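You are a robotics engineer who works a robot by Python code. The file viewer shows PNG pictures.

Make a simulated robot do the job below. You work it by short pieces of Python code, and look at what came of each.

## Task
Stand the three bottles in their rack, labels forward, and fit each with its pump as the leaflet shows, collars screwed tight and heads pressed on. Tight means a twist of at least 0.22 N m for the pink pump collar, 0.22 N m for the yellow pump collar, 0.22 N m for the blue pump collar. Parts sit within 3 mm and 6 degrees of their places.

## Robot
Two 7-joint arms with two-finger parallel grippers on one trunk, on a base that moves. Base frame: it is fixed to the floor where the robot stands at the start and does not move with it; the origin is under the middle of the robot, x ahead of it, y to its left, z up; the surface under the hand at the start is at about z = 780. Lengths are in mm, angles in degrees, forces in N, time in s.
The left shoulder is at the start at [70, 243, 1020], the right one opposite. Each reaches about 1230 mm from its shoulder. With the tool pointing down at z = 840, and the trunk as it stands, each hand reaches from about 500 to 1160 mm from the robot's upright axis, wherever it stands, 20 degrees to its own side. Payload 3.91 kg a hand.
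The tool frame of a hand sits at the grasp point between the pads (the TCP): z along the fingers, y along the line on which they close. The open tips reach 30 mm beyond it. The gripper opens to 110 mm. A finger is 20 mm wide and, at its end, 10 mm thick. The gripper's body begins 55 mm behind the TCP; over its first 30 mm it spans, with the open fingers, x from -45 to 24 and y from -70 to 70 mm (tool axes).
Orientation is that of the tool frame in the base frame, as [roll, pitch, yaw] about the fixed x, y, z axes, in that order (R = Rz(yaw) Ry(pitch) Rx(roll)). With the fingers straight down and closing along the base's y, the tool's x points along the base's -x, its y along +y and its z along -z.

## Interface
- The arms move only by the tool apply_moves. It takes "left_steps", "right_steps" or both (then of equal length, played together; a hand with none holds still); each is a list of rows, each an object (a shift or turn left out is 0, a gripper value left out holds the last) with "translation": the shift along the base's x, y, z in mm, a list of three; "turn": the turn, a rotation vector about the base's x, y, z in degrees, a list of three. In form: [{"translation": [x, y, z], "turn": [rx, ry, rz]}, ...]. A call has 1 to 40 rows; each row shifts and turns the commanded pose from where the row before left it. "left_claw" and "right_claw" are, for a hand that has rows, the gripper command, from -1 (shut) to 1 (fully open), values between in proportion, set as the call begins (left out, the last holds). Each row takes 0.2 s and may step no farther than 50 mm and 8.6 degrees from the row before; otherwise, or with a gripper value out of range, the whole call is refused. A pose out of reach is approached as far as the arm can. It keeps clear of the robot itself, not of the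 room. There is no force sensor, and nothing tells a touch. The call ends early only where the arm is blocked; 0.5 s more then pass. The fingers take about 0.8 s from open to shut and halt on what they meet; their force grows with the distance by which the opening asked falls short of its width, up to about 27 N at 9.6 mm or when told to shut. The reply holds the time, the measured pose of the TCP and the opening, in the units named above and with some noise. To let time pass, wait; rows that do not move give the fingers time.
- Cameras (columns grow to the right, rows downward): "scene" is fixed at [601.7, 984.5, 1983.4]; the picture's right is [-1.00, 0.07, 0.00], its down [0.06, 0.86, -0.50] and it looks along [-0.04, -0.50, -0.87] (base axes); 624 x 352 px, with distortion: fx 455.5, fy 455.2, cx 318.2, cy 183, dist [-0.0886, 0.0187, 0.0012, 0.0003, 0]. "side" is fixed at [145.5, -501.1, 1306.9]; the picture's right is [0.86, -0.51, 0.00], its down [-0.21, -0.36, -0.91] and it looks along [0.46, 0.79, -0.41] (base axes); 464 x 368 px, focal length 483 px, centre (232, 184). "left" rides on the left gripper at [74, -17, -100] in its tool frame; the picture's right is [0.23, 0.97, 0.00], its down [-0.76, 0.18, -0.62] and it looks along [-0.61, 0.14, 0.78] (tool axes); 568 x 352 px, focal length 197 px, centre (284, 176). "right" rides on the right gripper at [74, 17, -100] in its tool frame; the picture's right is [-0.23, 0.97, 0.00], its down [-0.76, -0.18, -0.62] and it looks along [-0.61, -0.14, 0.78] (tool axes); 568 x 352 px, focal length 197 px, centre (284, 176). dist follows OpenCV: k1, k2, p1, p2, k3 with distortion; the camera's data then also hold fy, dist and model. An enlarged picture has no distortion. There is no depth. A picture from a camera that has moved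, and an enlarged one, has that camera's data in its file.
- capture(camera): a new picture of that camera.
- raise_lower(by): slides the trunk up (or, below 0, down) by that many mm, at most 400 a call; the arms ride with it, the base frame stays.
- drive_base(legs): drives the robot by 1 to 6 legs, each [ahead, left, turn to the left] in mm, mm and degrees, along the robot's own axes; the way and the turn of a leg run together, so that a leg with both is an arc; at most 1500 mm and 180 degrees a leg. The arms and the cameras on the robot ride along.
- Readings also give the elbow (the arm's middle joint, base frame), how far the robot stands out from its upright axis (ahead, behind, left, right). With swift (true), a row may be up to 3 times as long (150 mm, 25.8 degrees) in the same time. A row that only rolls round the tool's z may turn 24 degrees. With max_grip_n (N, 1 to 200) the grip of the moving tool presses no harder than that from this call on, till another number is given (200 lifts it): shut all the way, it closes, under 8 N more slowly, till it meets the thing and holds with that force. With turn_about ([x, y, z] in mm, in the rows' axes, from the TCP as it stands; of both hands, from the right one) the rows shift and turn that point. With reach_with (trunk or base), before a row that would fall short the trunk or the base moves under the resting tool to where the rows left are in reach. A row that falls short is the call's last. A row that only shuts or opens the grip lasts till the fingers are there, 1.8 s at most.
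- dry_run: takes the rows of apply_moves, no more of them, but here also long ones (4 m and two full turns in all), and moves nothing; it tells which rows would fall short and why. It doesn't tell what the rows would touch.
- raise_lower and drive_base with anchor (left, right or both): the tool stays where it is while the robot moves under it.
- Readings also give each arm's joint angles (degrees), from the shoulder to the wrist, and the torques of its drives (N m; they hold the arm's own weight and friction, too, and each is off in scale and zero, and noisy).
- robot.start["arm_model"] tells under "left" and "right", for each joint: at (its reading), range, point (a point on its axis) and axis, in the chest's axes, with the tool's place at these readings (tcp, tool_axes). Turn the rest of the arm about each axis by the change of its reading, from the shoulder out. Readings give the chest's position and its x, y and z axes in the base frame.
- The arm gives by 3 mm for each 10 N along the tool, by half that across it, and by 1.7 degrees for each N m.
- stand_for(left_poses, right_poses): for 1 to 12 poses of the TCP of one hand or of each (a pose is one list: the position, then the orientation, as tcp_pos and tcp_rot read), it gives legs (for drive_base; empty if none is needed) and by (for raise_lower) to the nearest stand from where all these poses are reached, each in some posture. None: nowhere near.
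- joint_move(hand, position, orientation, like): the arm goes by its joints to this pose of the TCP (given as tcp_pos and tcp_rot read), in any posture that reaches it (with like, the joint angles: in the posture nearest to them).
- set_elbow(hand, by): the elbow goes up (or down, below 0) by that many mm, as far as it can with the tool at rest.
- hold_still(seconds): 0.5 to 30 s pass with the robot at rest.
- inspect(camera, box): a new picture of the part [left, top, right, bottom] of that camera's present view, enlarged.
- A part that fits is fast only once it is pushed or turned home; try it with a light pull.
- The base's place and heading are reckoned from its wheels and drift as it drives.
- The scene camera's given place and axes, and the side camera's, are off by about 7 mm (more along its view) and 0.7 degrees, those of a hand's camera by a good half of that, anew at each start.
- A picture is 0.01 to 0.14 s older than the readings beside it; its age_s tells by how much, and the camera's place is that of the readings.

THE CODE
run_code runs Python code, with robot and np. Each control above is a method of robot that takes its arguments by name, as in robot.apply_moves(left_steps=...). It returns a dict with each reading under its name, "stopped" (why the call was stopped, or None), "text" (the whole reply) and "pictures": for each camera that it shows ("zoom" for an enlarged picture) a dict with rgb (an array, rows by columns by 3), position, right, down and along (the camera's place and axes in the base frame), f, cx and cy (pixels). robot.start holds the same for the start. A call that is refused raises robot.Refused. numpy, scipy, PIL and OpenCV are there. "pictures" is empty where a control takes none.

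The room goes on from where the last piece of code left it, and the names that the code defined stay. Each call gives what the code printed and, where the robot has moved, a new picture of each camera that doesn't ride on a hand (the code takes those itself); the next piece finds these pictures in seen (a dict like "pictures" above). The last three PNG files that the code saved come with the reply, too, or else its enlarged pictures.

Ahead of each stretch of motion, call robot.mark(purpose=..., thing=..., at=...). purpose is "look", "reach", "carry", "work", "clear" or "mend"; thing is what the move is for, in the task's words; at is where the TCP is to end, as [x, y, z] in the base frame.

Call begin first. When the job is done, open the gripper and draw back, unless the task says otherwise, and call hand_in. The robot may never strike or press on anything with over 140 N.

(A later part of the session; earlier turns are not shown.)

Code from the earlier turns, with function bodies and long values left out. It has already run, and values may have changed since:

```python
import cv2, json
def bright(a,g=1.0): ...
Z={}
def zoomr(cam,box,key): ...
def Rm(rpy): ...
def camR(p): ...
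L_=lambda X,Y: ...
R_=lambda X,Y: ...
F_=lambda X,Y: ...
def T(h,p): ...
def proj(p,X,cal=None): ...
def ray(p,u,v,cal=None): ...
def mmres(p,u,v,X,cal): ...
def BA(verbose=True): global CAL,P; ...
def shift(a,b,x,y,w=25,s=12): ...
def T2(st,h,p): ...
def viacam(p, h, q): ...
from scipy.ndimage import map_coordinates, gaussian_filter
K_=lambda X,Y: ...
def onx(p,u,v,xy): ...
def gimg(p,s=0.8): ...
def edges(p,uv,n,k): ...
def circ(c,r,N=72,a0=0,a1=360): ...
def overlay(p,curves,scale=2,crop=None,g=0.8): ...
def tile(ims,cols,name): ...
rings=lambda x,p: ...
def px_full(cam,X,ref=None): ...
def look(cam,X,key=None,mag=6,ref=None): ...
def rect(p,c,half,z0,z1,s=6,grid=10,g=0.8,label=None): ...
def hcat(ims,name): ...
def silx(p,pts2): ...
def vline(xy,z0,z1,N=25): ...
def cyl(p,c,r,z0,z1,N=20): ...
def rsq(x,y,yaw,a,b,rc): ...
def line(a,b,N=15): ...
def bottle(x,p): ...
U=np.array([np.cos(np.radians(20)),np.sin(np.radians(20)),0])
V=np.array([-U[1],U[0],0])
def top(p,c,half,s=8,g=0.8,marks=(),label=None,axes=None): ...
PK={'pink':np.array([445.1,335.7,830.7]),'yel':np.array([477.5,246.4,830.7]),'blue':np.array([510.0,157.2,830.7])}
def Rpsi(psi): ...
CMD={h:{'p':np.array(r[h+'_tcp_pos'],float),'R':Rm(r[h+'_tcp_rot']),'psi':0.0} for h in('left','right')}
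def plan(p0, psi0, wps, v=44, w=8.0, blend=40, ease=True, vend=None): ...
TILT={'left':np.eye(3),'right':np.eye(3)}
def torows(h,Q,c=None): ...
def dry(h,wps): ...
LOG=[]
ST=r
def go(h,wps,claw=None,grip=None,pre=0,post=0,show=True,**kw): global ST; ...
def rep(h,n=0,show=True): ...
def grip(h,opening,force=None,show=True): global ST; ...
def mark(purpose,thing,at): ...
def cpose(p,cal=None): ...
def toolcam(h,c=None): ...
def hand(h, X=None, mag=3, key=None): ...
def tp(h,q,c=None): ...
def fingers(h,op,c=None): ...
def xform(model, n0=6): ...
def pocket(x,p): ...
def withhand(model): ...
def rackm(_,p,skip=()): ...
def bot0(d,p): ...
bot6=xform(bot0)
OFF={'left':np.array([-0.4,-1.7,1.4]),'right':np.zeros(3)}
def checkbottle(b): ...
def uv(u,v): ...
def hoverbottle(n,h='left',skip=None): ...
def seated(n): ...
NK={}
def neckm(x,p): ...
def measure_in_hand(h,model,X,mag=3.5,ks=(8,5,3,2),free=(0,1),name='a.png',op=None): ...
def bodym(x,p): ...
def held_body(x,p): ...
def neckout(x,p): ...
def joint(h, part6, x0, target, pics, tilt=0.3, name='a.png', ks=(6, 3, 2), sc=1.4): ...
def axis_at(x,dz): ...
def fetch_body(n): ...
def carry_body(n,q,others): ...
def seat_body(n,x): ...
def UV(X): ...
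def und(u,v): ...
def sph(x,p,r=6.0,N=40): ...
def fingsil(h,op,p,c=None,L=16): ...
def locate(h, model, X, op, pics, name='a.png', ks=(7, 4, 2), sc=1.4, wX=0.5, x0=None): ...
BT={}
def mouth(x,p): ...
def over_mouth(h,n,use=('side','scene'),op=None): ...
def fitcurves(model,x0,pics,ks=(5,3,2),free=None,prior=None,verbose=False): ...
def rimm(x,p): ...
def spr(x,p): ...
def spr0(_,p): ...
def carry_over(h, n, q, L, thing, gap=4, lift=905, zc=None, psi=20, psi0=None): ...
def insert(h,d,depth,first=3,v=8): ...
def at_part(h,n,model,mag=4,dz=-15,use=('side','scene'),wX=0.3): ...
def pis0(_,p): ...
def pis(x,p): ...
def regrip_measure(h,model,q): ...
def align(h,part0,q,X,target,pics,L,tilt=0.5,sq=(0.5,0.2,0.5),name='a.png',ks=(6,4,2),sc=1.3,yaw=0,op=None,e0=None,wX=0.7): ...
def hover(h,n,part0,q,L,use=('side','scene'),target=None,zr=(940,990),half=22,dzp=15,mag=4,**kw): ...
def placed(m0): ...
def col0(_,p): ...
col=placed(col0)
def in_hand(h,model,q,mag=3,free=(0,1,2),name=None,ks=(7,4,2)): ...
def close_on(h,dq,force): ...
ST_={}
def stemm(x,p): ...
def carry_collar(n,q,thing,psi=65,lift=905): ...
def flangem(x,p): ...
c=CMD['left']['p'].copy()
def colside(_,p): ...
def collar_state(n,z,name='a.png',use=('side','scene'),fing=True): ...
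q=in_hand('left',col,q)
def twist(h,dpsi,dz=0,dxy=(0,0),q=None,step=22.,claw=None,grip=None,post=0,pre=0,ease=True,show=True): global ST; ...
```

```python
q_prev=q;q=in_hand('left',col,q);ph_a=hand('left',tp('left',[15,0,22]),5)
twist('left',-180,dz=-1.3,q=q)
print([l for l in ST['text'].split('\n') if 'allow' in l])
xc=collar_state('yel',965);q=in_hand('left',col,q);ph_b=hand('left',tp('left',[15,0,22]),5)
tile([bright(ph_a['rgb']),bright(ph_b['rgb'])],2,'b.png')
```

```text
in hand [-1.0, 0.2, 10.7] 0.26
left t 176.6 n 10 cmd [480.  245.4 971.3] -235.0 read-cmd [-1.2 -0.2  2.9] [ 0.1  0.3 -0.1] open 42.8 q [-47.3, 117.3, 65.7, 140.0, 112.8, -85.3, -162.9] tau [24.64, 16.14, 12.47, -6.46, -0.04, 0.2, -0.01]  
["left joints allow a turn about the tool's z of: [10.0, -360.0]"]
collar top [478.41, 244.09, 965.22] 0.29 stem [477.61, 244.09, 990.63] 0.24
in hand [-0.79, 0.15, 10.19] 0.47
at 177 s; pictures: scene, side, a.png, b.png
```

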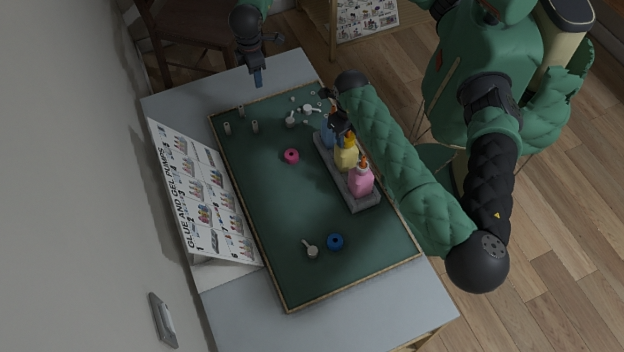

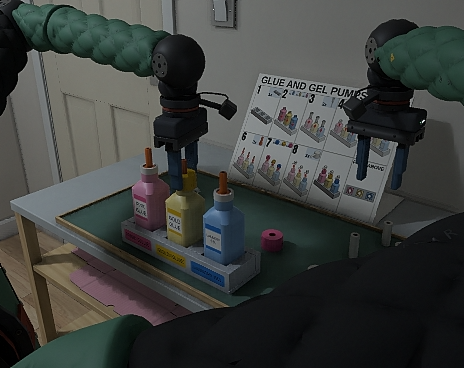

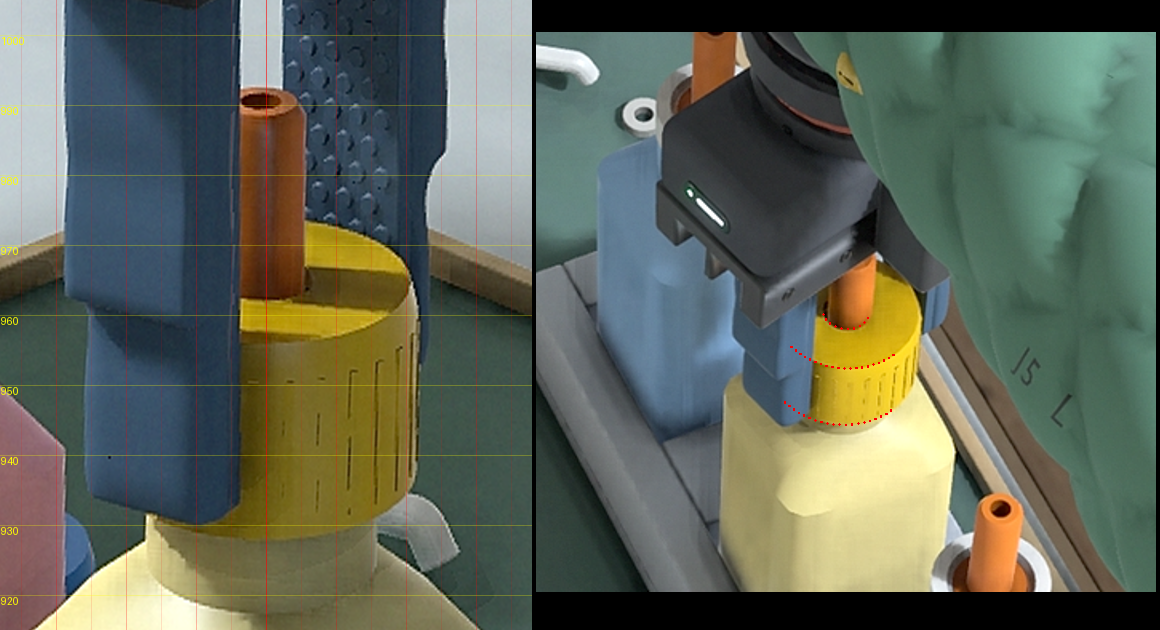

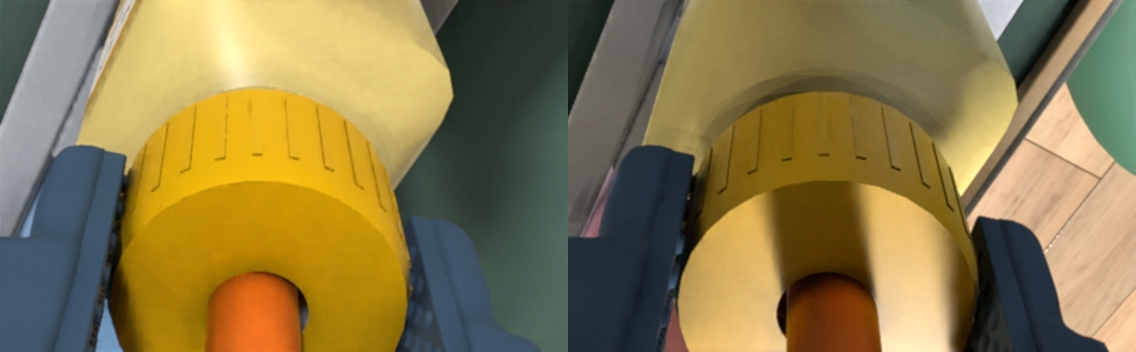

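```python
def rewind(psi,cen,z,force=10):
    h='left';c=CMD[h]
    twist(h,psi-c['psi'],dz=z-c['p'][2],dxy=np.array(cen)-c['p'][:2],claw=58,pre=2,step=23.5,show=False)
    grip(h,0,force=force)
CEN={'yel':np.array([479.3,246.8])}
rewind(90,CEN['yel'],973.2)
q=in_hand('left',col,q);ph_a=hand('left',tp('left',[15,0,22]),5)
print([l for l in ST['text'].split('\n') if 'allow' in l])
twist('left',-325,dz=-3.2,step=23.5)
xc=collar_state('yel',962.5);ph_b=hand('left',tp('left',[15,0,22]),5)
tile([bright(ph_a['rgb']),bright(ph_b['rgb'])],2,'b.png')
```

```text
left t 182.6 n 1 cmd [479.3 246.8 973.2] 90.0 read-cmd [-2.6 -1.1  1.3] [0.  0.4 0.1] open 42.5 q [-15.1, 135.8, 26.6, 139.9, 124.8, -60.6, 147.9] tau [20.38, 18.98, 9.81, -8.84, 0.0, 0.05, 0.06]  
in hand [-1.44, 0.16, 11.51] 0.23
["left joints allow a turn about the tool's z of: [330.0, -30.0]"]
left t 186.0 n 15 cmd [479.3 246.8 970. ] -235.0 read-cmd [-1.9 -0.4  3.9] [ 0.2  0.3 -0.2] open 42.5 q [-47.9, 116.9, 66.3, 140.2, 112.5, -85.6, -162.9] tau [24.16, 16.1, 12.77, -6.06, 0.13, 0.04, 0.13]  
collar top [477.23, 246.84, 962.39] 0.28 stem [476.16, 246.84, 990.65] 0.23
at 186 s; pictures: scene, side, a.png, b.png
```

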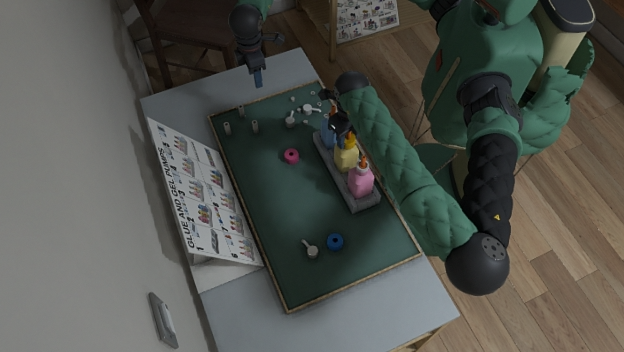

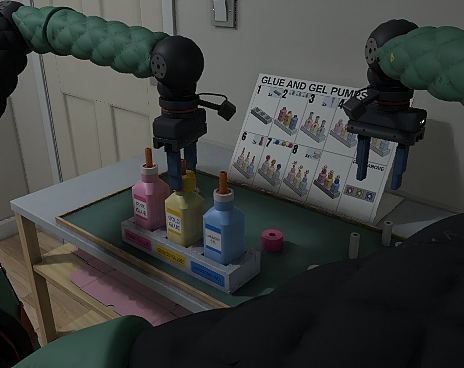

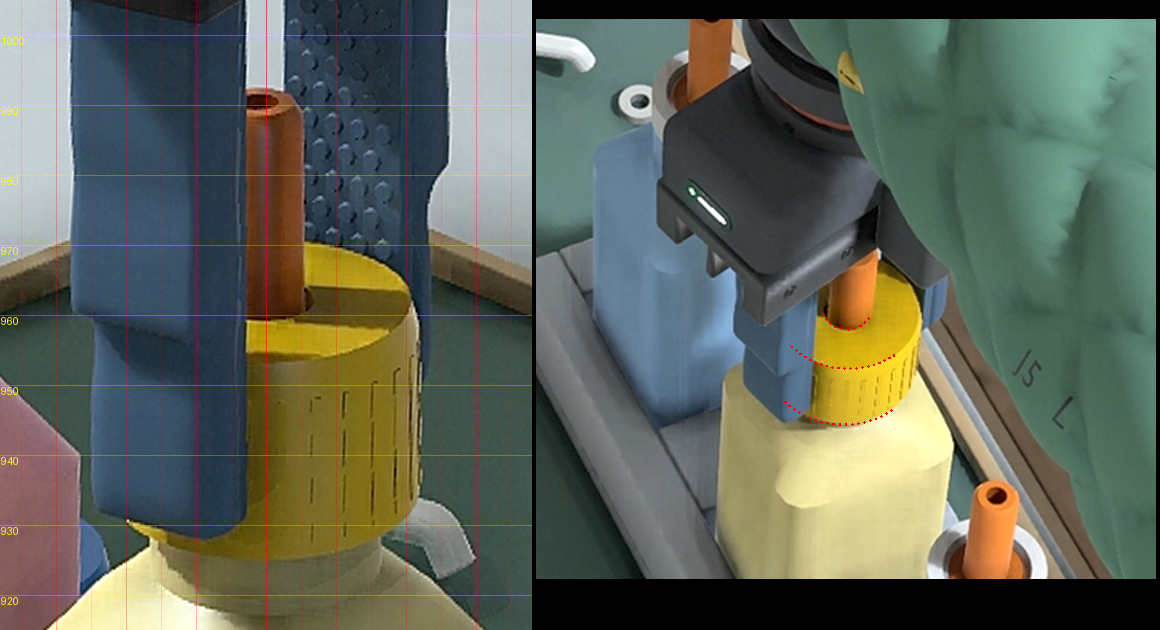

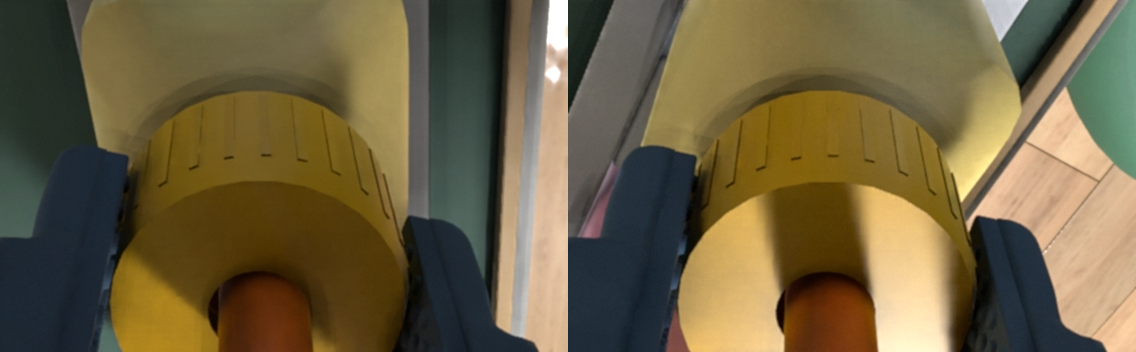

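```python
tau7=[l[5]['left_joint torques'][6] for l in LOG if l[0]=='left'];print('tau7 zero',np.mean(tau7).round(3),np.std(tau7).round(3))
CEN['yel']=np.array([479.6,246.6])
rewind(95,CEN['yel'],970.4,force=8)
ph_a=hand('left',tp('left',[15,0,22]),5)
twist('left',-330,dz=-3.2,step=23.5)
xc=collar_state('yel',959.7);ph_b=hand('left',tp('left',[15,0,22]),5)
tile([bright(ph_a['rgb']),bright(ph_b['rgb'])],2,'b.png')
```

```text
tau7 zero 0.054 0.054
left t 192.2 n 1 cmd [479.6 246.6 970.4] 95.0 read-cmd [-2.5  0.   3.4] [-0.3  0.3  0.1] open 42.4 q [-15.2, 135.7, 26.4, 140.1, 124.5, -60.2, 153.2] tau [20.93, 18.89, 9.74, -8.53, 0.03, 0.06, 0.07]  
left t 195.9 n 16 cmd [479.6 246.6 967.2] -235.0 read-cmd [-1.9  1.2  2.7] [-0.   0.3 -0.2] open 42.4 q [-47.9, 116.8, 66.2, 140.2, 112.4, -85.5, -162.8] tau [24.33, 16.38, 12.44, -6.22, -0.08, 0.09, 0.08]  
collar top [477.49, 246.31, 959.6] 0.25 stem [476.71, 246.31, 990.91] 0.2
at 196 s; pictures: scene, side, a.png, b.png
```

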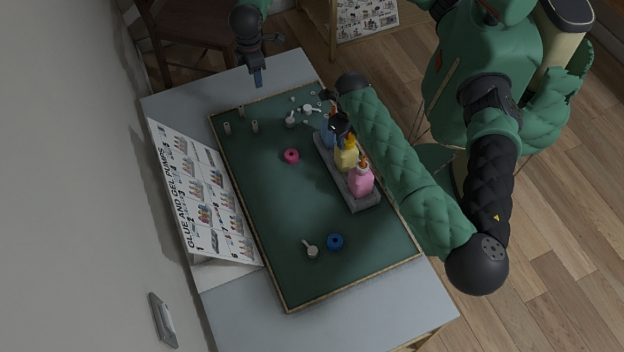

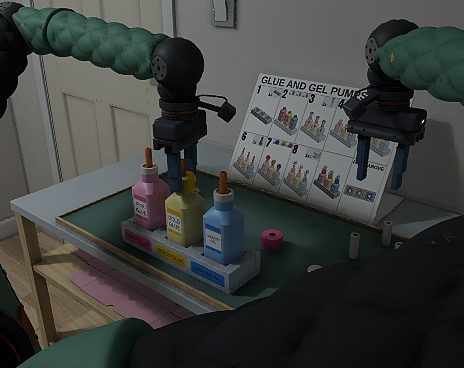

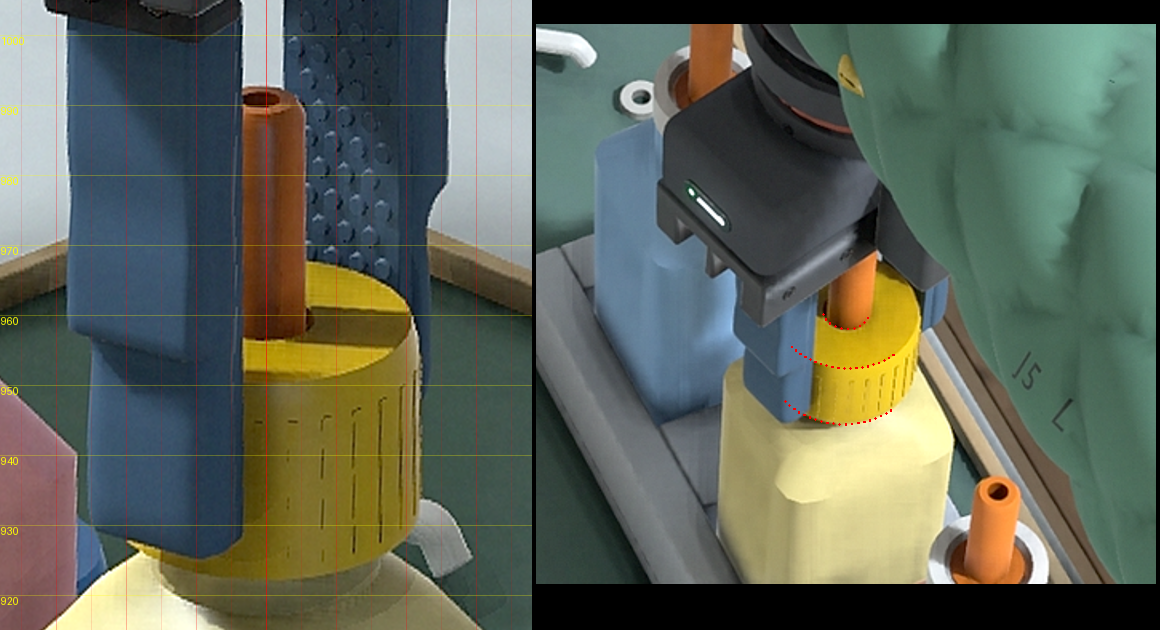

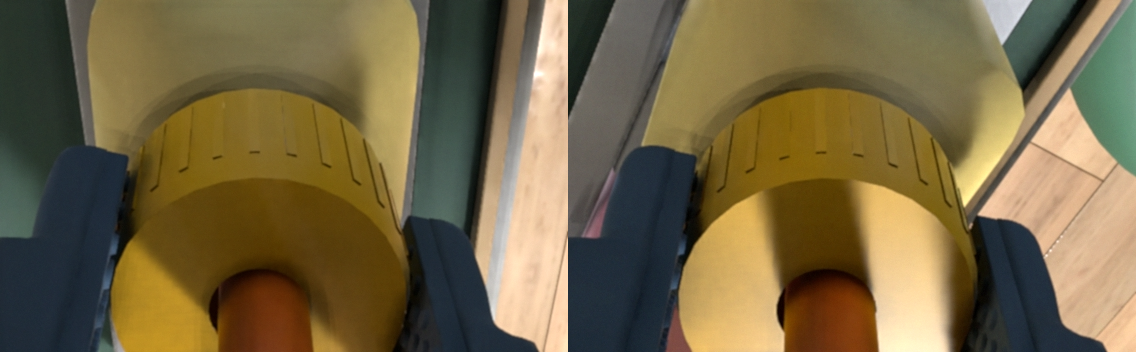

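```python
def ribs(q,h='left'):
    p=hand(h,tp(h,[15,0,22]),5);a=np.radians(np.arange(-62,34,0.25));z=np.arange(5,24,0.5)
    X=np.stack([q[0]+22.3*np.cos(a)[None]+0*z[:,None],q[1]+22.3*np.sin(a)[None]+0*z[:,None],q[2]+z[:,None]+0*a[None]],-1)
    uv=proj(p,tp(h,X)).astype(np.float32)-.5;g=np.asarray(p['rgb']).astype(np.float32).sum(2);im=cv2.remap(g,uv[...,0],uv[...,1],cv2.INTER_LINEAR)
    s=np.log(im+5).mean(0);s=s-gaussian_filter(s,8);ph=np.angle((np.minimum(s,0)*-1*np.exp(1j*a*30)).sum())/30
    return float(np.degrees(ph)),p
def tau(h='left',n=2):
    global ST
    v=[ST[h+'_joint torques'][6]]
    for i in range(n): ST=robot.hold_still(seconds=0.5);v.append(ST[h+'_joint torques'][6])
    return np.round(v,2).tolist()
rewind(95,CEN['yel'],967.6,force=10)
q=in_hand('left',col,q);r0,ph_a=ribs(q);print('ribs',r0)
pk0=look('scene',PK['pink']+45*V,mag=4)
for dps in(-75,-40,-40,-40):
    twist('left',dps,dz=dps/120.,step=20,ease=False,show=False);r1,ph_b=ribs(q);t7=ST['left_joint torques'][6]
    print('psi',CMD['left']['psi'],'tau7',t7,'ribs',round(r1-r0,1),'rot err',LOG[-1][4])
    if abs(t7-0.055)>0.15 or abs(r1-r0)>1.5: break
xc=collar_state('yel',958.8)
tile([bright(ph_a['rgb']),bright(ph_b['rgb'])],2,'b.png')
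```

```text
left t 202.1 n 1 cmd [479.6 246.6 967.6] 95.0 read-cmd [-1.6  0.   1.4] [-0.3  0.2  0.1] open 42.2 q [-15.8, 135.1, 26.9, 140.3, 123.7, -60.6, 153.7] tau [21.16, 19.46, 9.97, -7.94, -0.14, 0.11, 0.12]  
in hand [-0.67, 0.14, 10.61] 0.25
ribs 4.463202552226448
psi 20.0 tau7 -0.04 ribs -0.2 rot err [0.4 0.2 0.2]
psi -20.0 tau7 0.09 ribs 0.2 rot err [ 0.5 -0.1  0.1]
psi -60.0 tau7 -0.28 ribs -7.9 rot err [ 0.1 -0.   0.8]
collar top [477.57, 246.05, 958.43] 0.27 stem [477.43, 246.05, 990.83] 0.61
at 206 s; pictures: scene, side, a.png, b.png
```

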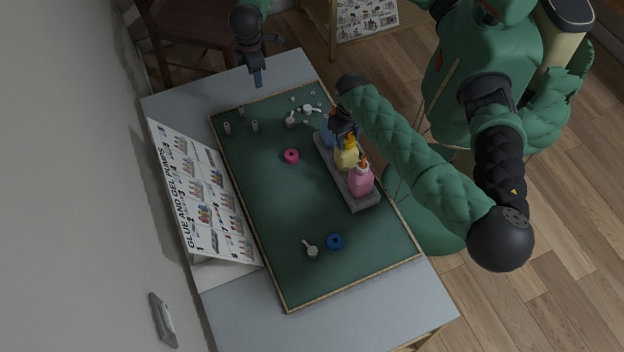

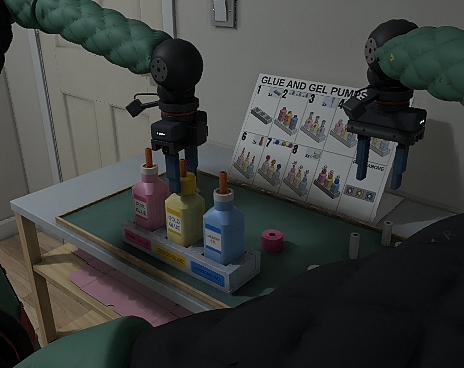

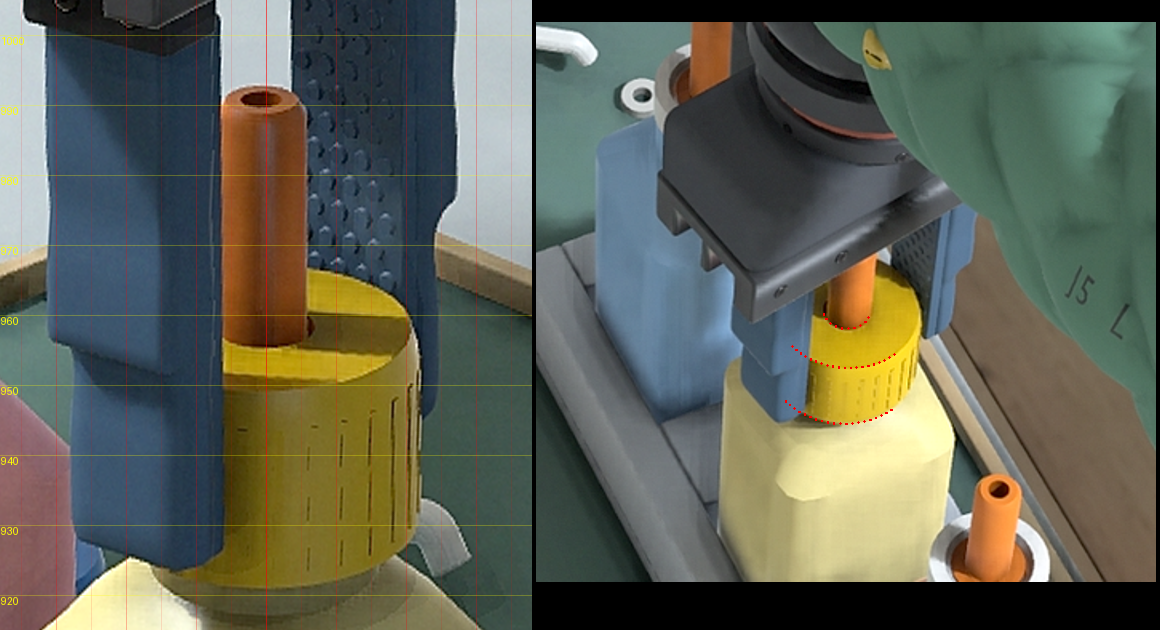

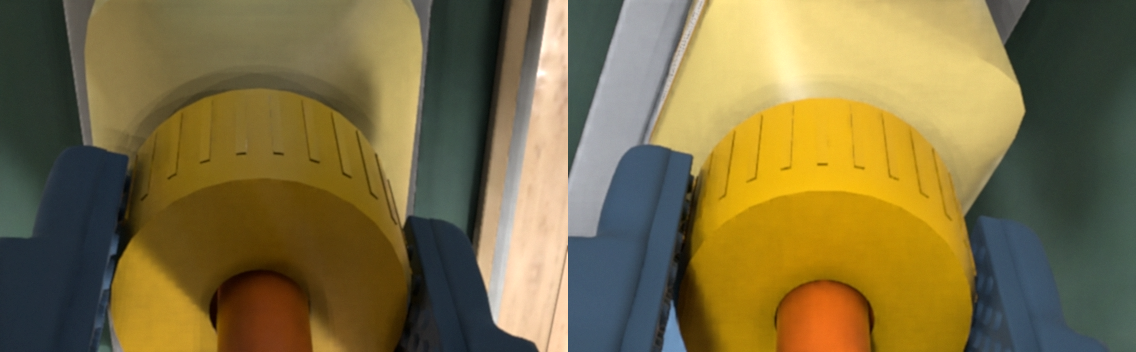

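```python
print(tau(n=3),ST['left_tcp_rot'])
pk1=look('scene',PK['pink']+45*V,mag=4)
Z['pk0']=pk0;Z['pk1']=pk1;u=proj(pk0,PK['pink']+48*V+44*U-[0,0,20]);print('rack corner shift px',shift('pk0','pk1',*u,20,8).round(2).tolist())
def rackout(x,p):
    c=np.r_[x[:2],830.7];a=np.radians(x[2]);u_=np.array([np.cos(a),np.sin(a),0]);v_=np.array([-u_[1],u_[0],0])
    return [line(c+44.4*u_*s-140*v_,c+44.4*u_*s+140*v_,40) for s in(-1,1)]+[line(c+144.2*v_*s-40*u_,c+144.2*v_*s+40*u_,12) for s in(-1,1)]
tile([overlay(pk1,rackout([477.5,246.4,20],pk1),1.4)],1,'a.png')
```

```text
[-0.28, -0.22, -0.16, -0.15] [179.9, 0.2, 120.5]
rack corner shift px [-3.78, -0.19]
at 208 s; pictures: scene, side, a.png
```

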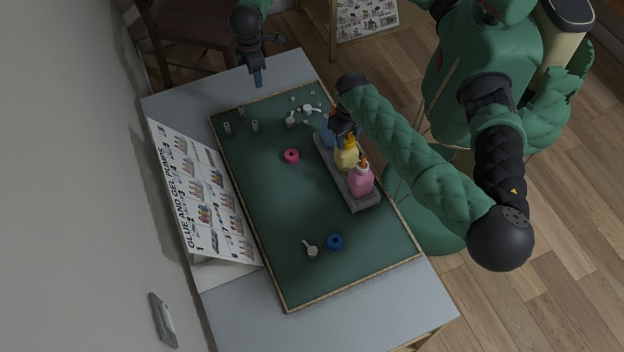

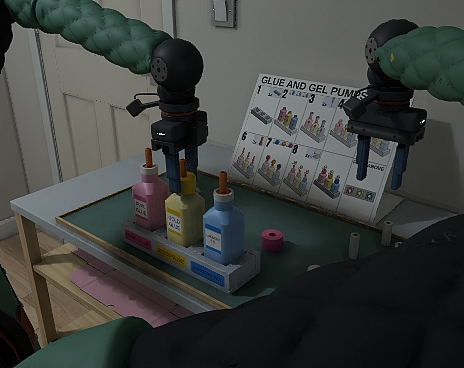

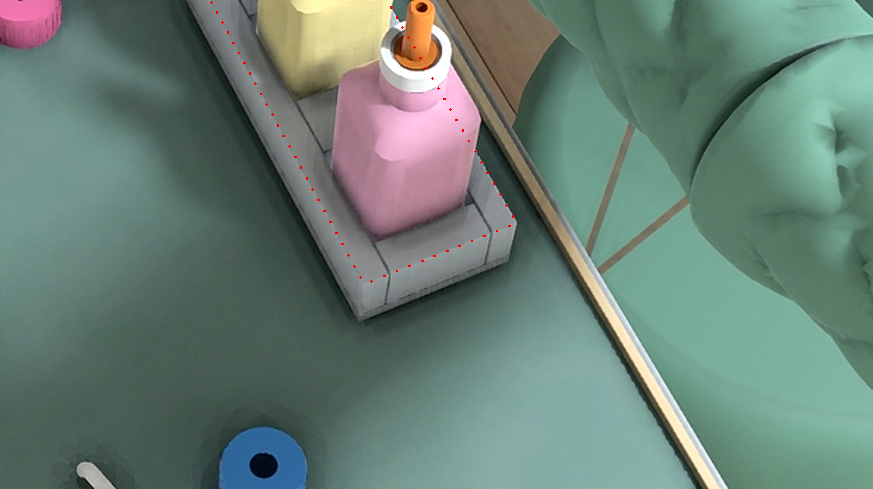

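```python
def rackout(x,p):
    c=np.r_[x[:2],830.7];a=np.radians(x[2]);u_=np.array([np.cos(a),np.sin(a),0]);v_=np.array([-u_[1],u_[0],0]);o=[];cam=cpose(p)[0]
    for n,t,w,L in((u_,v_,44.4,140),(-u_,v_,44.4,140),(v_,u_,144.2,40),(-v_,u_,144.2,40)):
        if (cam-c-n*w)@n>0: o+=[line(c+n*w-t*L,c+n*w+t*L,int(L/3)),line(c+n*w-t*L-[0,0,43],c+n*w+t*L-[0,0,43],int(L/3))]
    return o
def rack_pose(x0=(477.5,246.4,20),name='a.png'):
    ps=[look('scene',PK['pink']+30*V,mag=5),look('side',PK['pink']-44*U,mag=5),look('side',PK['blue']-30*V,mag=5)]
    x,e,m=fitcurves(rackout,x0,ps,ks=(10,6,3,2));print('rack',x.round(2).tolist(),round(e,2),m)
    if name: tile([overlay(p,rackout(x,p),1.3) for p in ps],2,name)
    return x
for nm,ps in(('start',[Z['s6'],Z['k1'],Z['k2']]),('pk0',[pk0]),('pk1',[pk1])):
    x,e,m=fitcurves(rackout,[477.5,246.4,20],ps,ks=(8,5,3,2),prior=lambda x:(x[:2]-[477.5,246.4])/1.);print(nm,x.round(2).tolist(),round(e,2),m)
RP=rack_pose()
tile([bright(pk0['rgb']),bright(pk1['rgb']),bright(np.abs(pk0['rgb'].astype(float)-pk1['rgb']))],3,'b.png')
```

```text
start [477.4, 245.78, 20.04] 0.26 185
pk0 [477.63, 247.05, 20.2] 0.27 93
pk1 [477.76, 246.73, 20.02] 0.24 88
rack [477.31, 246.05, 19.97] 0.62 188
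at 208 s; pictures: a.png, b.png
```

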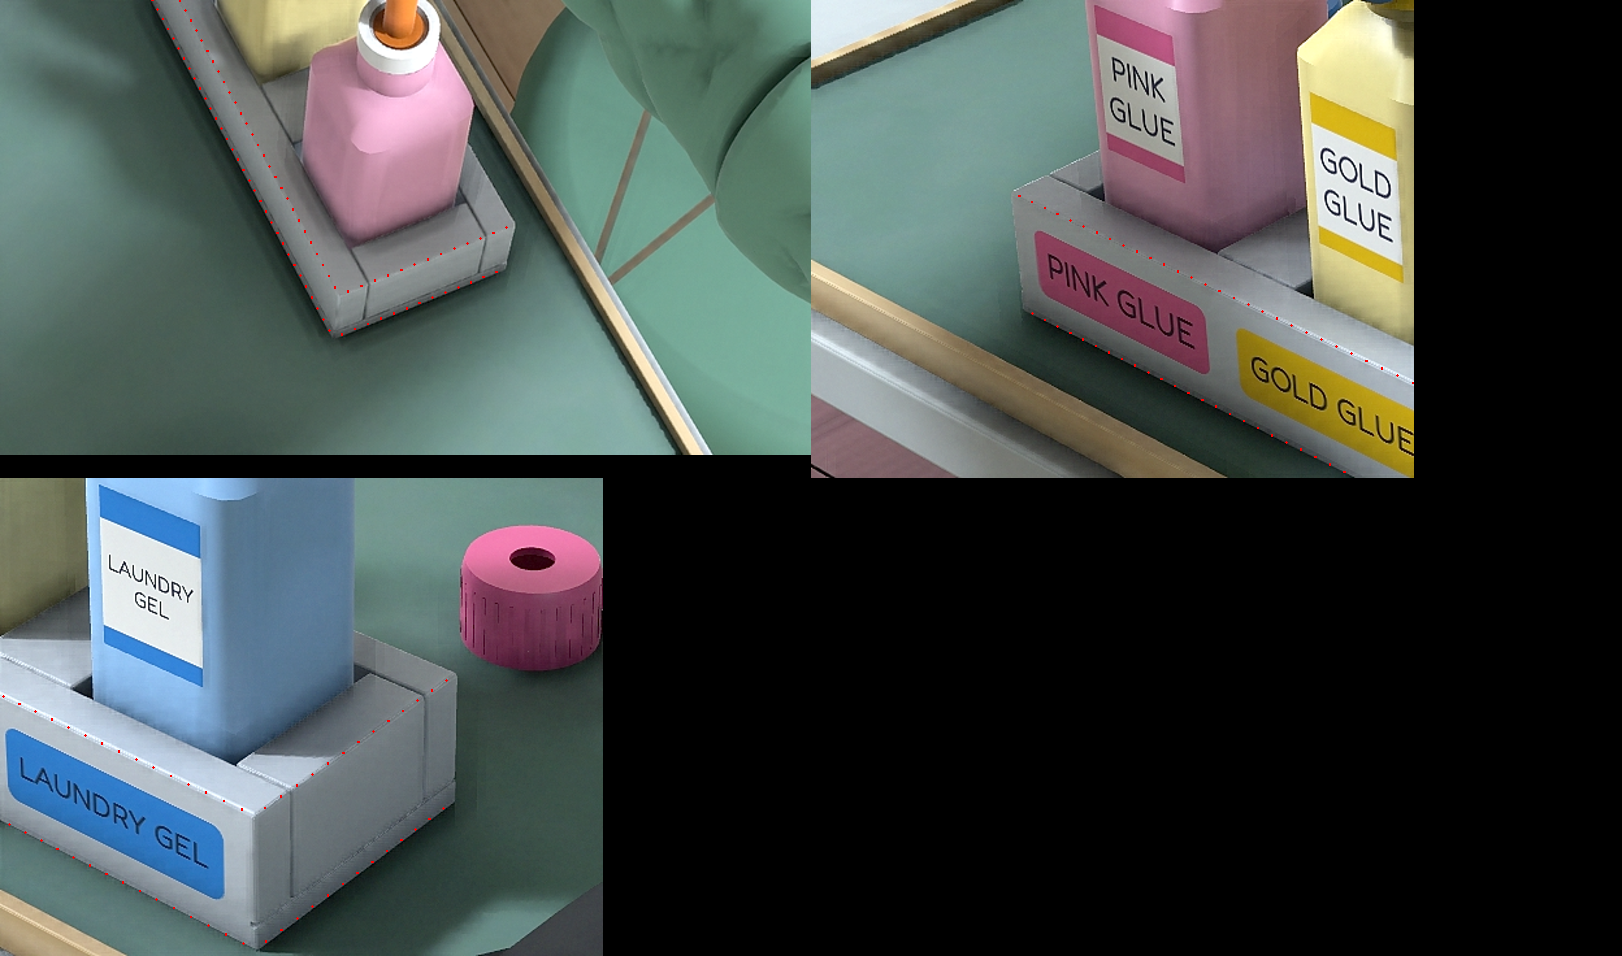

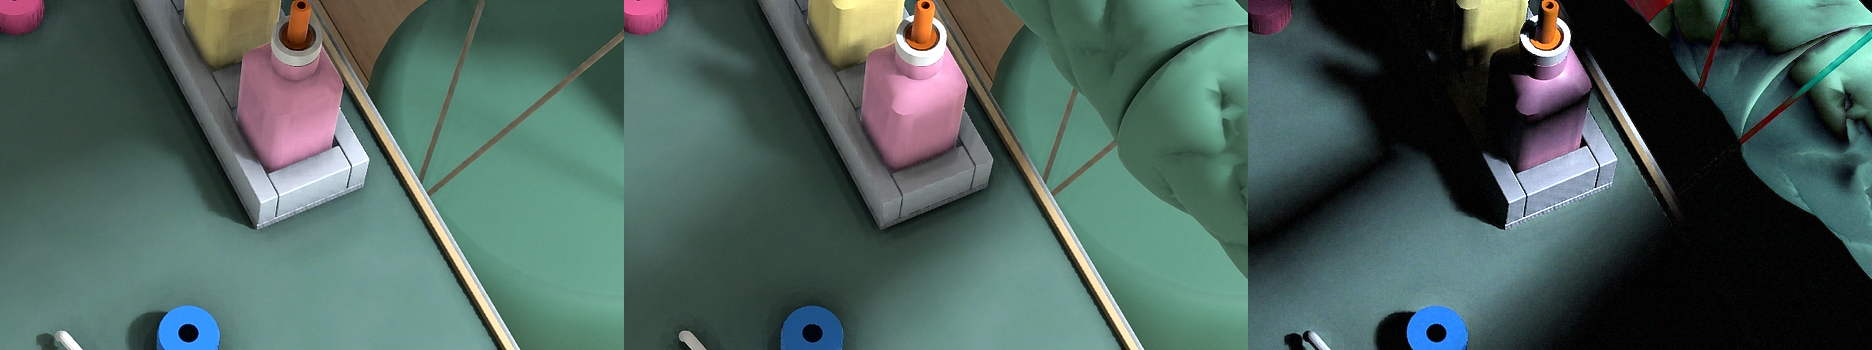

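```python
qq=in_hand('left',col,q);r0,_=ribs(qq)
twist('left',-14,step=5,ease=False,claw=0,grip=14,pre=2)
qq=in_hand('left',col,qq);r1,_=ribs(qq);print('ribs',r0,r1,tau(n=1))
xc=collar_state('yel',958.4)
```

```text
in hand [-2.61, 0.27, 11.18] 0.26
left t 209.0 n 5 cmd [479.6 246.6 966.3] -74.0 read-cmd [-1.5  0.8  0.8] [-0.2 -0.3  0.6] open 43.3 q [-34.3, 120.8, 50.3, 140.6, 114.3, -77.4, -4.3] tau [22.65, 19.87, 12.38, -6.44, -0.01, 0.07, -0.19]  
in hand [-2.04, 0.33, 11.54] 0.15
ribs -2.413241748037788 0.9805665911510448 [-0.19, -0.26]
collar top [476.93, 245.94, 958.44] 0.25 stem [476.31, 245.94, 990.89] 0.24
at 209 s; pictures: scene, side, a.png
```

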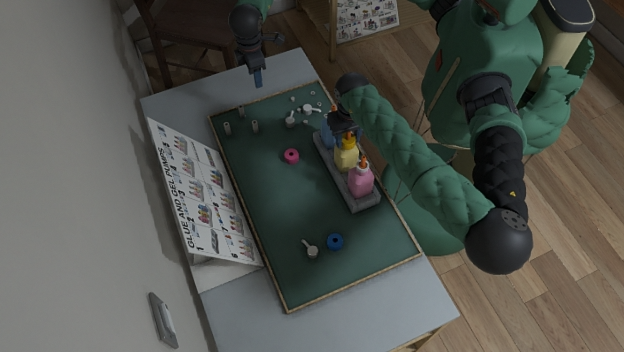

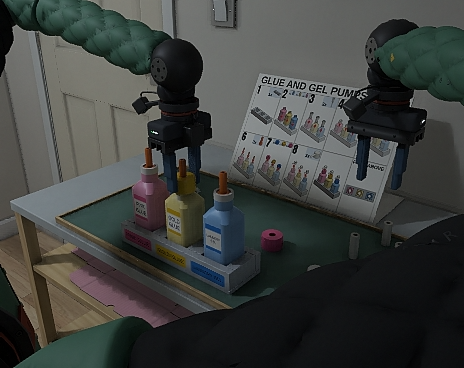

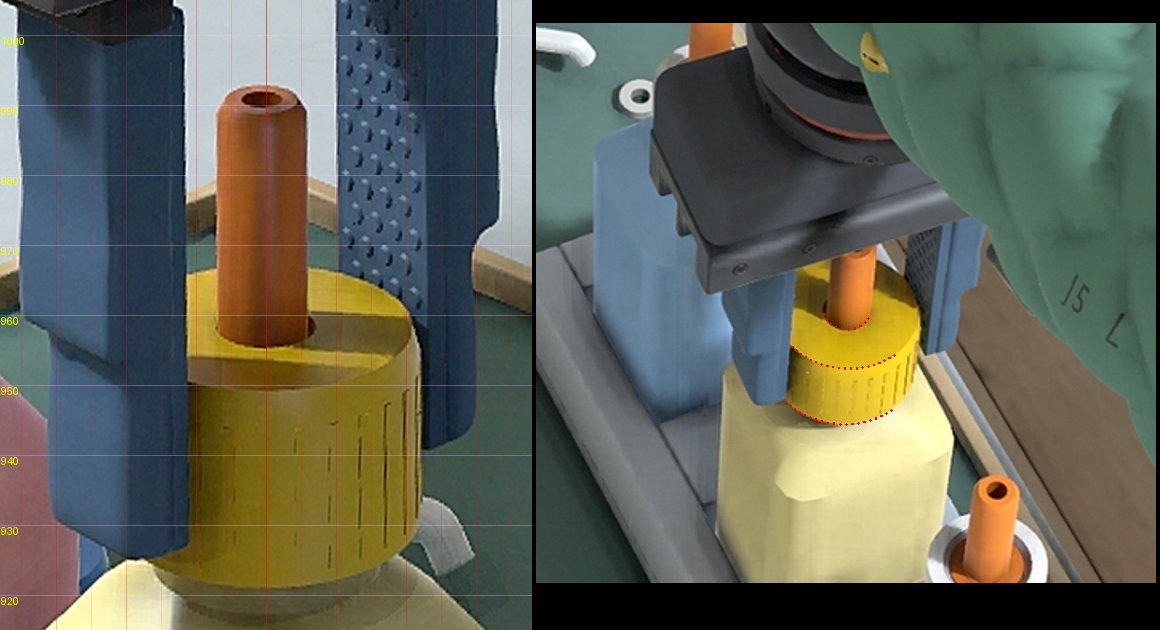

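```python
r0=r1
twist('left',-10,step=5,ease=False,claw=0,grip=21,pre=2)
qq=in_hand('left',col,qq);r1,_=ribs(qq);print('ribs',r0,r1,tau(n=1),ST['left_tcp_rot'])
RP=rack_pose(name=None)
```

```text
left t 210.6 n 4 cmd [479.6 246.6 966.3] -84.0 read-cmd [-2.2 -1.7  1.3] [-0.1 -0.4  0.5] open 42.5 q [-35.4, 120.4, 51.7, 140.5, 114.1, -78.1, -13.8] tau [23.08, 19.28, 12.64, -6.63, -0.11, 0.11, -0.11]  
in hand [-1.63, 0.43, 11.52] 0.23
ribs 0.9805665911510448 4.559843102940673 [-0.11, -0.28] [179.6, 0.5, 96.4]
rack [477.28, 246.03, 19.99] 0.61 188
at 211 s; pictures: scene, side, 461_zoom.png, 462_zoom.png, 463_zoom.png
```

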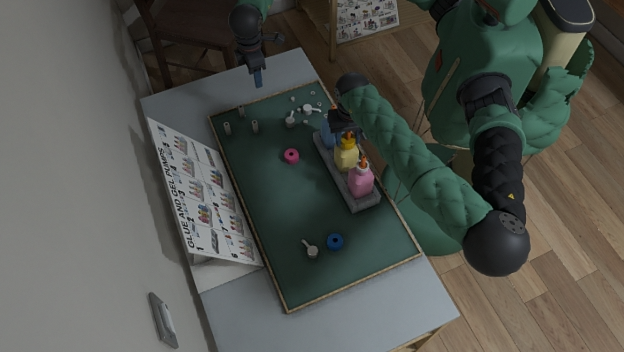

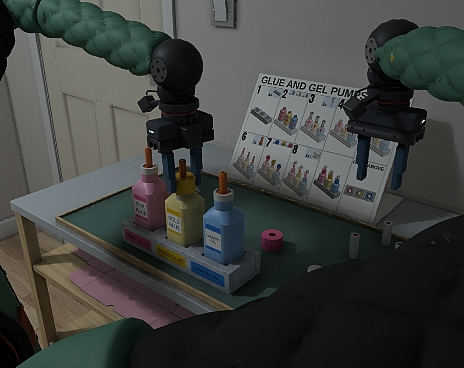

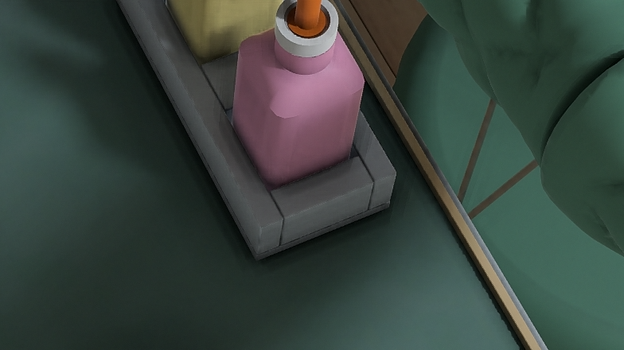

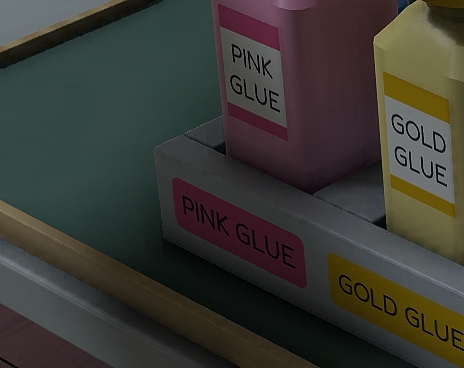

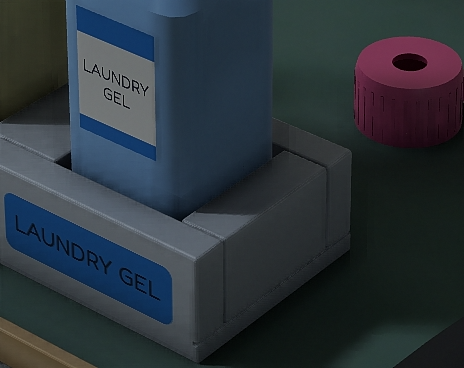

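```python
v=[];yw=[]
for i in range(4):
    ST=robot.hold_still(seconds=0.5);v.append(ST['left_joint torques'][6]);yw.append((ST['left_tcp_rot'][2],ST['left_joint angles'][6],ST['left_opening']))
print(v,yw)
r2,pn=ribs(qq);print(r2)
Z['g10']=ph_b;Z['g21']=pn;Z['g10a']=ph_a
for nm,(x_,y_) in(('finger -y',(75,160)),('finger +y',(455,235))): print(nm,shift('g10','g21',x_,y_,28,6).round(2).tolist(),shift('g10a','g21',x_,y_,28,6).round(2).tolist())
tile([bright(ph_a['rgb']),bright(ph_b['rgb']),bright(pn['rgb'])],3,'a.png')
```

```text
[-0.15, -0.12, -0.07, -0.06] [(96.4, -14.0, 42.3), (96.2, -14.0, 42.3), (96.2, -14.0, 42.3), (96.2, -14.0, 42.3)]
3.476675017102335
Traceback (most recent call last):
  File "code81", line 8, in <module>
    for nm,(x_,y_) in(('finger -y',(75,160)),('finger +y',(455,235))): print(nm,shift('g10','g21',x_,y_,28,6).round(2).tolist(),shift('g10a','g21',x_,y_,28,6).round(2).tolist())
                                                                                ~~~~~^^^^^^^^^^^^^^^^^^^^^^^^
  File "code8", line 7, in shift
    dx=(m[j,i-1]-m[j,i+1])/(2*(m[j,i-1]-2*m[j,i]+m[j,i+1]));dy=(m[j-1,i]-m[j+1,i])/(2*(m[j-1,i]-2*m[j,i]+m[j+1,i]))
                 ~^^^^^^^
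IndexError: index 13 is out of bounds for axis 1 with size 13
at 213 s; pictures: scene, side, 469_zoom.png
```

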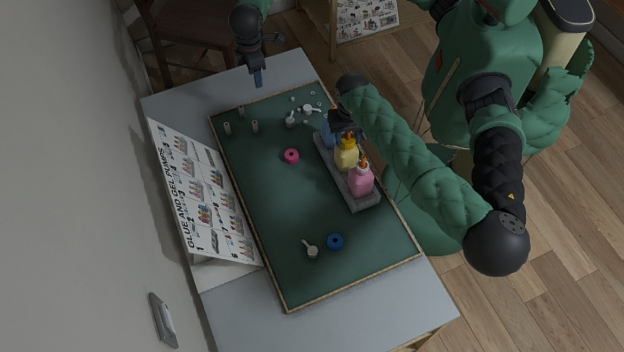

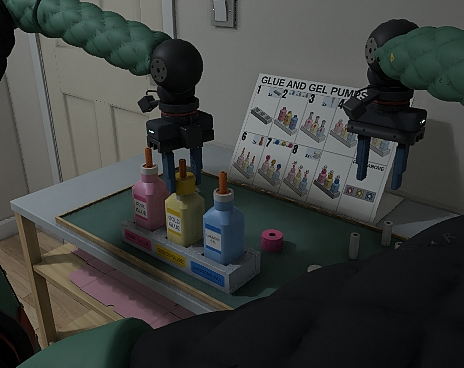

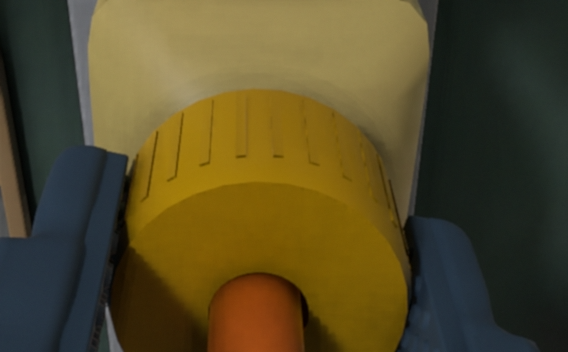

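```python
def bottle_yaw(n):
    pa=look('side',PK[n]+[0,0,35],mag=6);pb=look('scene',PK[n]+[0,0,40]);pa['lab']=True
    x,e,m=fitcurves(bot6,np.r_[PK[n][:2],795.2,0,0,200],[pa,pb],ks=(5,3,2),prior=lambda x:np.r_[x[3:5]/.3,(x[:2]-PK[n][:2])/.3]);return x,e
print(bottle_yaw('yel'))
r0,_=ribs(qq)
twist('left',-16,step=8,ease=False,claw=0,grip=200,pre=2)
qq=in_hand('left',col,qq);r1,pn=ribs(qq);print('ribs',r0,r1,bottle_yaw('yel'));print(tau(n=2),ST['left_tcp_rot'],ribs(qq)[0])
RP=rack_pose(name=None);xc=collar_state('yel',958.4)
```

```text
(array([477.6, 246.5, 795.2,   0.1,  -0.1, 198.1]), 0.25215723579002913)
left t 214.4 n 4 cmd [479.6 246.6 966.3] -100.0 read-cmd [-2.5 -1.4  1.3] [-0.2 -0.   1.2] open 41.7 q [-37.2, 119.7, 53.8, 140.6, 113.7, -79.3, -28.6] tau [22.94, 18.73, 12.23, -5.4, 0.13, -0.25, -0.72]  
in hand [-1.52, 0.35, 11.34] 0.25
ribs 3.4713915617806075 0.0040676508572946015 (array([477.6, 246.5, 795.3,   0. ,  -0.2, 198. ]), 0.24220143824670945)
[-0.72, -0.51, -0.43] [179.7, 0.6, 80.8] -0.02521076083527484
rack [477.39, 245.7, 19.98] 0.6 186
collar top [476.94, 246.23, 958.43] 0.27 stem [476.27, 246.23, 990.89] 0.25
at 215 s; pictures: scene, side, a.png
```

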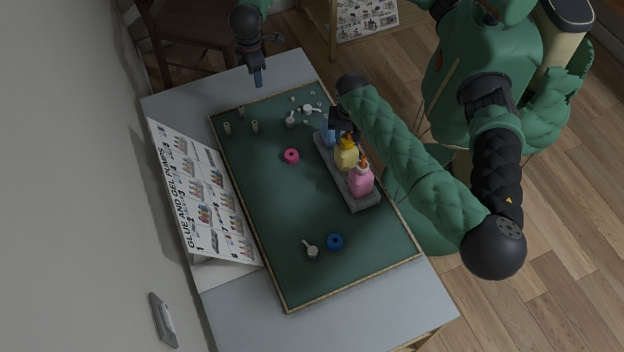

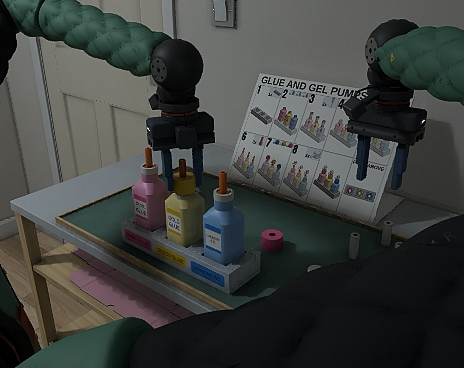

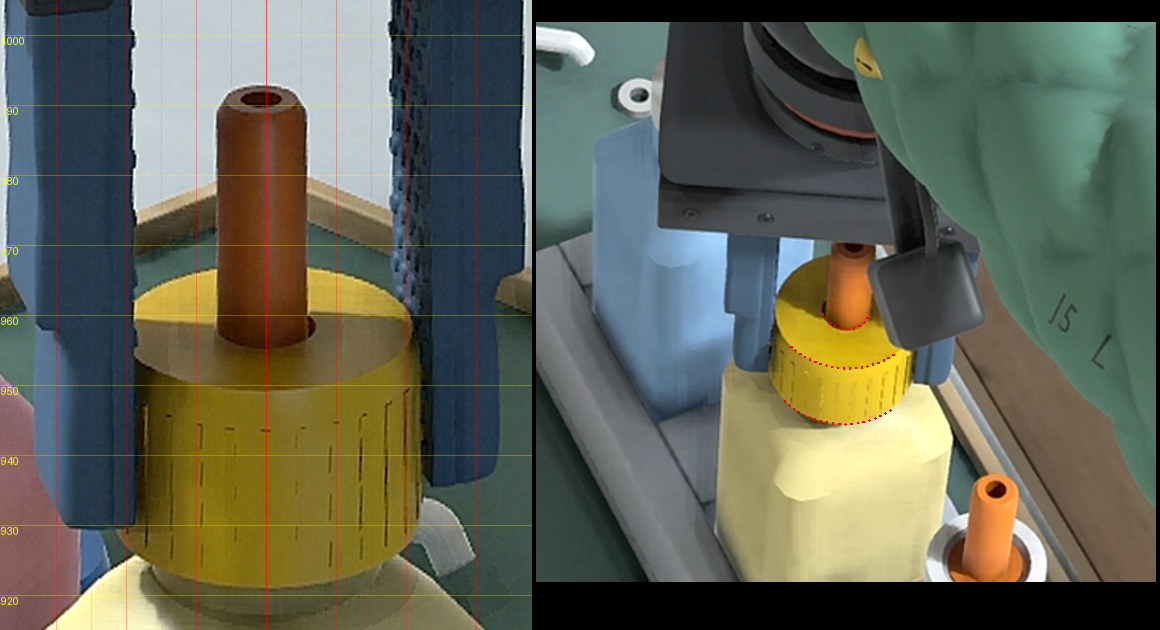

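```python
def plan(p0,psi0,wps,v=44,w=8.0,blend=40):
    pts=[np.r_[p0,psi0]]+[np.array(q[:4],float) for q in wps];sp=[(q[4] if len(q)>4 else v) for q in wps];bl=[(q[5] if len(q)>5 else blend) for q in wps]
    dense=[pts[0]];vs=[]
    def seg(a,b,s):
        for t in np.linspace(0,1,41)[1:]: dense.append(a+(b-a)*t);vs.append(s)
    cur=pts[0]
    for i in range(1,len(pts)):
        if i<len(pts)-1:
            a,b,c=pts[i-1],pts[i],pts[i+1];l1=np.linalg.norm((b-a)[:3]);l2=np.linalg.norm((c-b)[:3])
            d1=min(bl[i-1],l1*(0.5 if i>1 else 0.9));d2=min(bl[i-1],l2*(0.5 if i<len(pts)-2 else 0.9));d=min(d1,d2)
            s=b+(a-b)*d/max(l1,1e-6);e=b+(c-b)*d/max(l2,1e-6);seg(cur,s,sp[i-1])
            for t in np.linspace(0,1,21)[1:]: dense.append((1-t)**2*s+2*t*(1-t)*b+t*t*e);vs.append(sp[i-1]*(1-t)+sp[i]*t)
            cur=e
        else: seg(cur,pts[i],sp[i-1])
    D=np.array(dense);dl=np.linalg.norm(np.diff(D[:,:3],axis=0),axis=1);da=np.abs(np.diff(D[:,3]));vs=np.array(vs,float)
    ds=np.maximum(dl,da*44/w)+1e-9;vl=ds/np.maximum(dl/vs,da/w+1e-12);vl=np.minimum(vl,60);acc=22.
    vv=np.r_[vl,0];vv[0]=0;vv[1:-1]=np.minimum(vl[1:],vl[:-1])
    for i in range(1,len(vv)): vv[i]=min(vv[i],np.sqrt(vv[i-1]**2+2*acc*ds[i-1]))
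    for i in range(len(vv)-2,-1,-1): vv[i]=min(vv[i],np.sqrt(vv[i+1]**2+2*acc*ds[i]))
    t=np.r_[0,np.cumsum(ds/np.maximum((vv[1:]+vv[:-1])/2,1e-6))];N=max(1,int(np.ceil(t[-1])))
    ts=np.linspace(0,t[-1],N+1)[1:];return np.stack([np.interp(ts,t,D[:,j]) for j in range(4)],1)
c=CMD['left']['p'];mark('clear','yellow collar',[c[0],c[1],1040]);grip('left',62)
OFF['left']=np.array([-1.7,-0.3,1.5])
t=np.r_[P['bluC'][:2],824.5]-OFF['left'];mark('reach','blue collar',t)
wp=[(c[0],c[1],1048,-100,30,12),(c[0]+60,c[1]+110,1042,0,46,45),(t[0],t[1],915,85,46,35),(*t,85,22)]
try: go('left',wp,w=17)
except robot.Refused as e: print('refused',e);go('left',wp)
q=at_part('left','bluC',col,mag=3,use=('scene',));q=in_hand('left',col,q)
xc=collar_state('yel',958.4,name='b.png')
```

```text
left t 215.9 n 1 cmd [479.6 246.6 966.3] -100.0 read-cmd [-3.6  0.4  0.4] [-0.2 -0.   0.4] open 61.9 q [-37.3, 119.6, 53.8, 140.5, 113.8, -79.3, -29.7] tau [23.83, 19.28, 12.8, -7.45, 0.01, -0.06, 0.06]  
refused row 4 steps farther than a row can; nothing moved
left t 222.6 n 31 cmd [530.8 487.6 823. ] 85.0 read-cmd [-1.8 -0.2  0.3] [-0.1  0.4  0.2] open 61.9 q [-18.4, 93.8, 16.8, 129.5, 91.9, -86.2, 125.6] tau [17.88, 34.55, 16.22, -0.7, 0.07, 0.02, 0.14]  
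hand err [-3.81, -0.74, 1.62] thing [528.91, 487.69, 814.5] in tool [-1.1, -1.85, 10.11] 0.27 143
in hand [-1.36, -1.81, 10.53] 0.25
collar top [477.31, 246.15, 958.3] 0.26 stem [476.52, 246.15, 990.87] 0.23
at 223 s; pictures: scene, side, a.png, b.png
```

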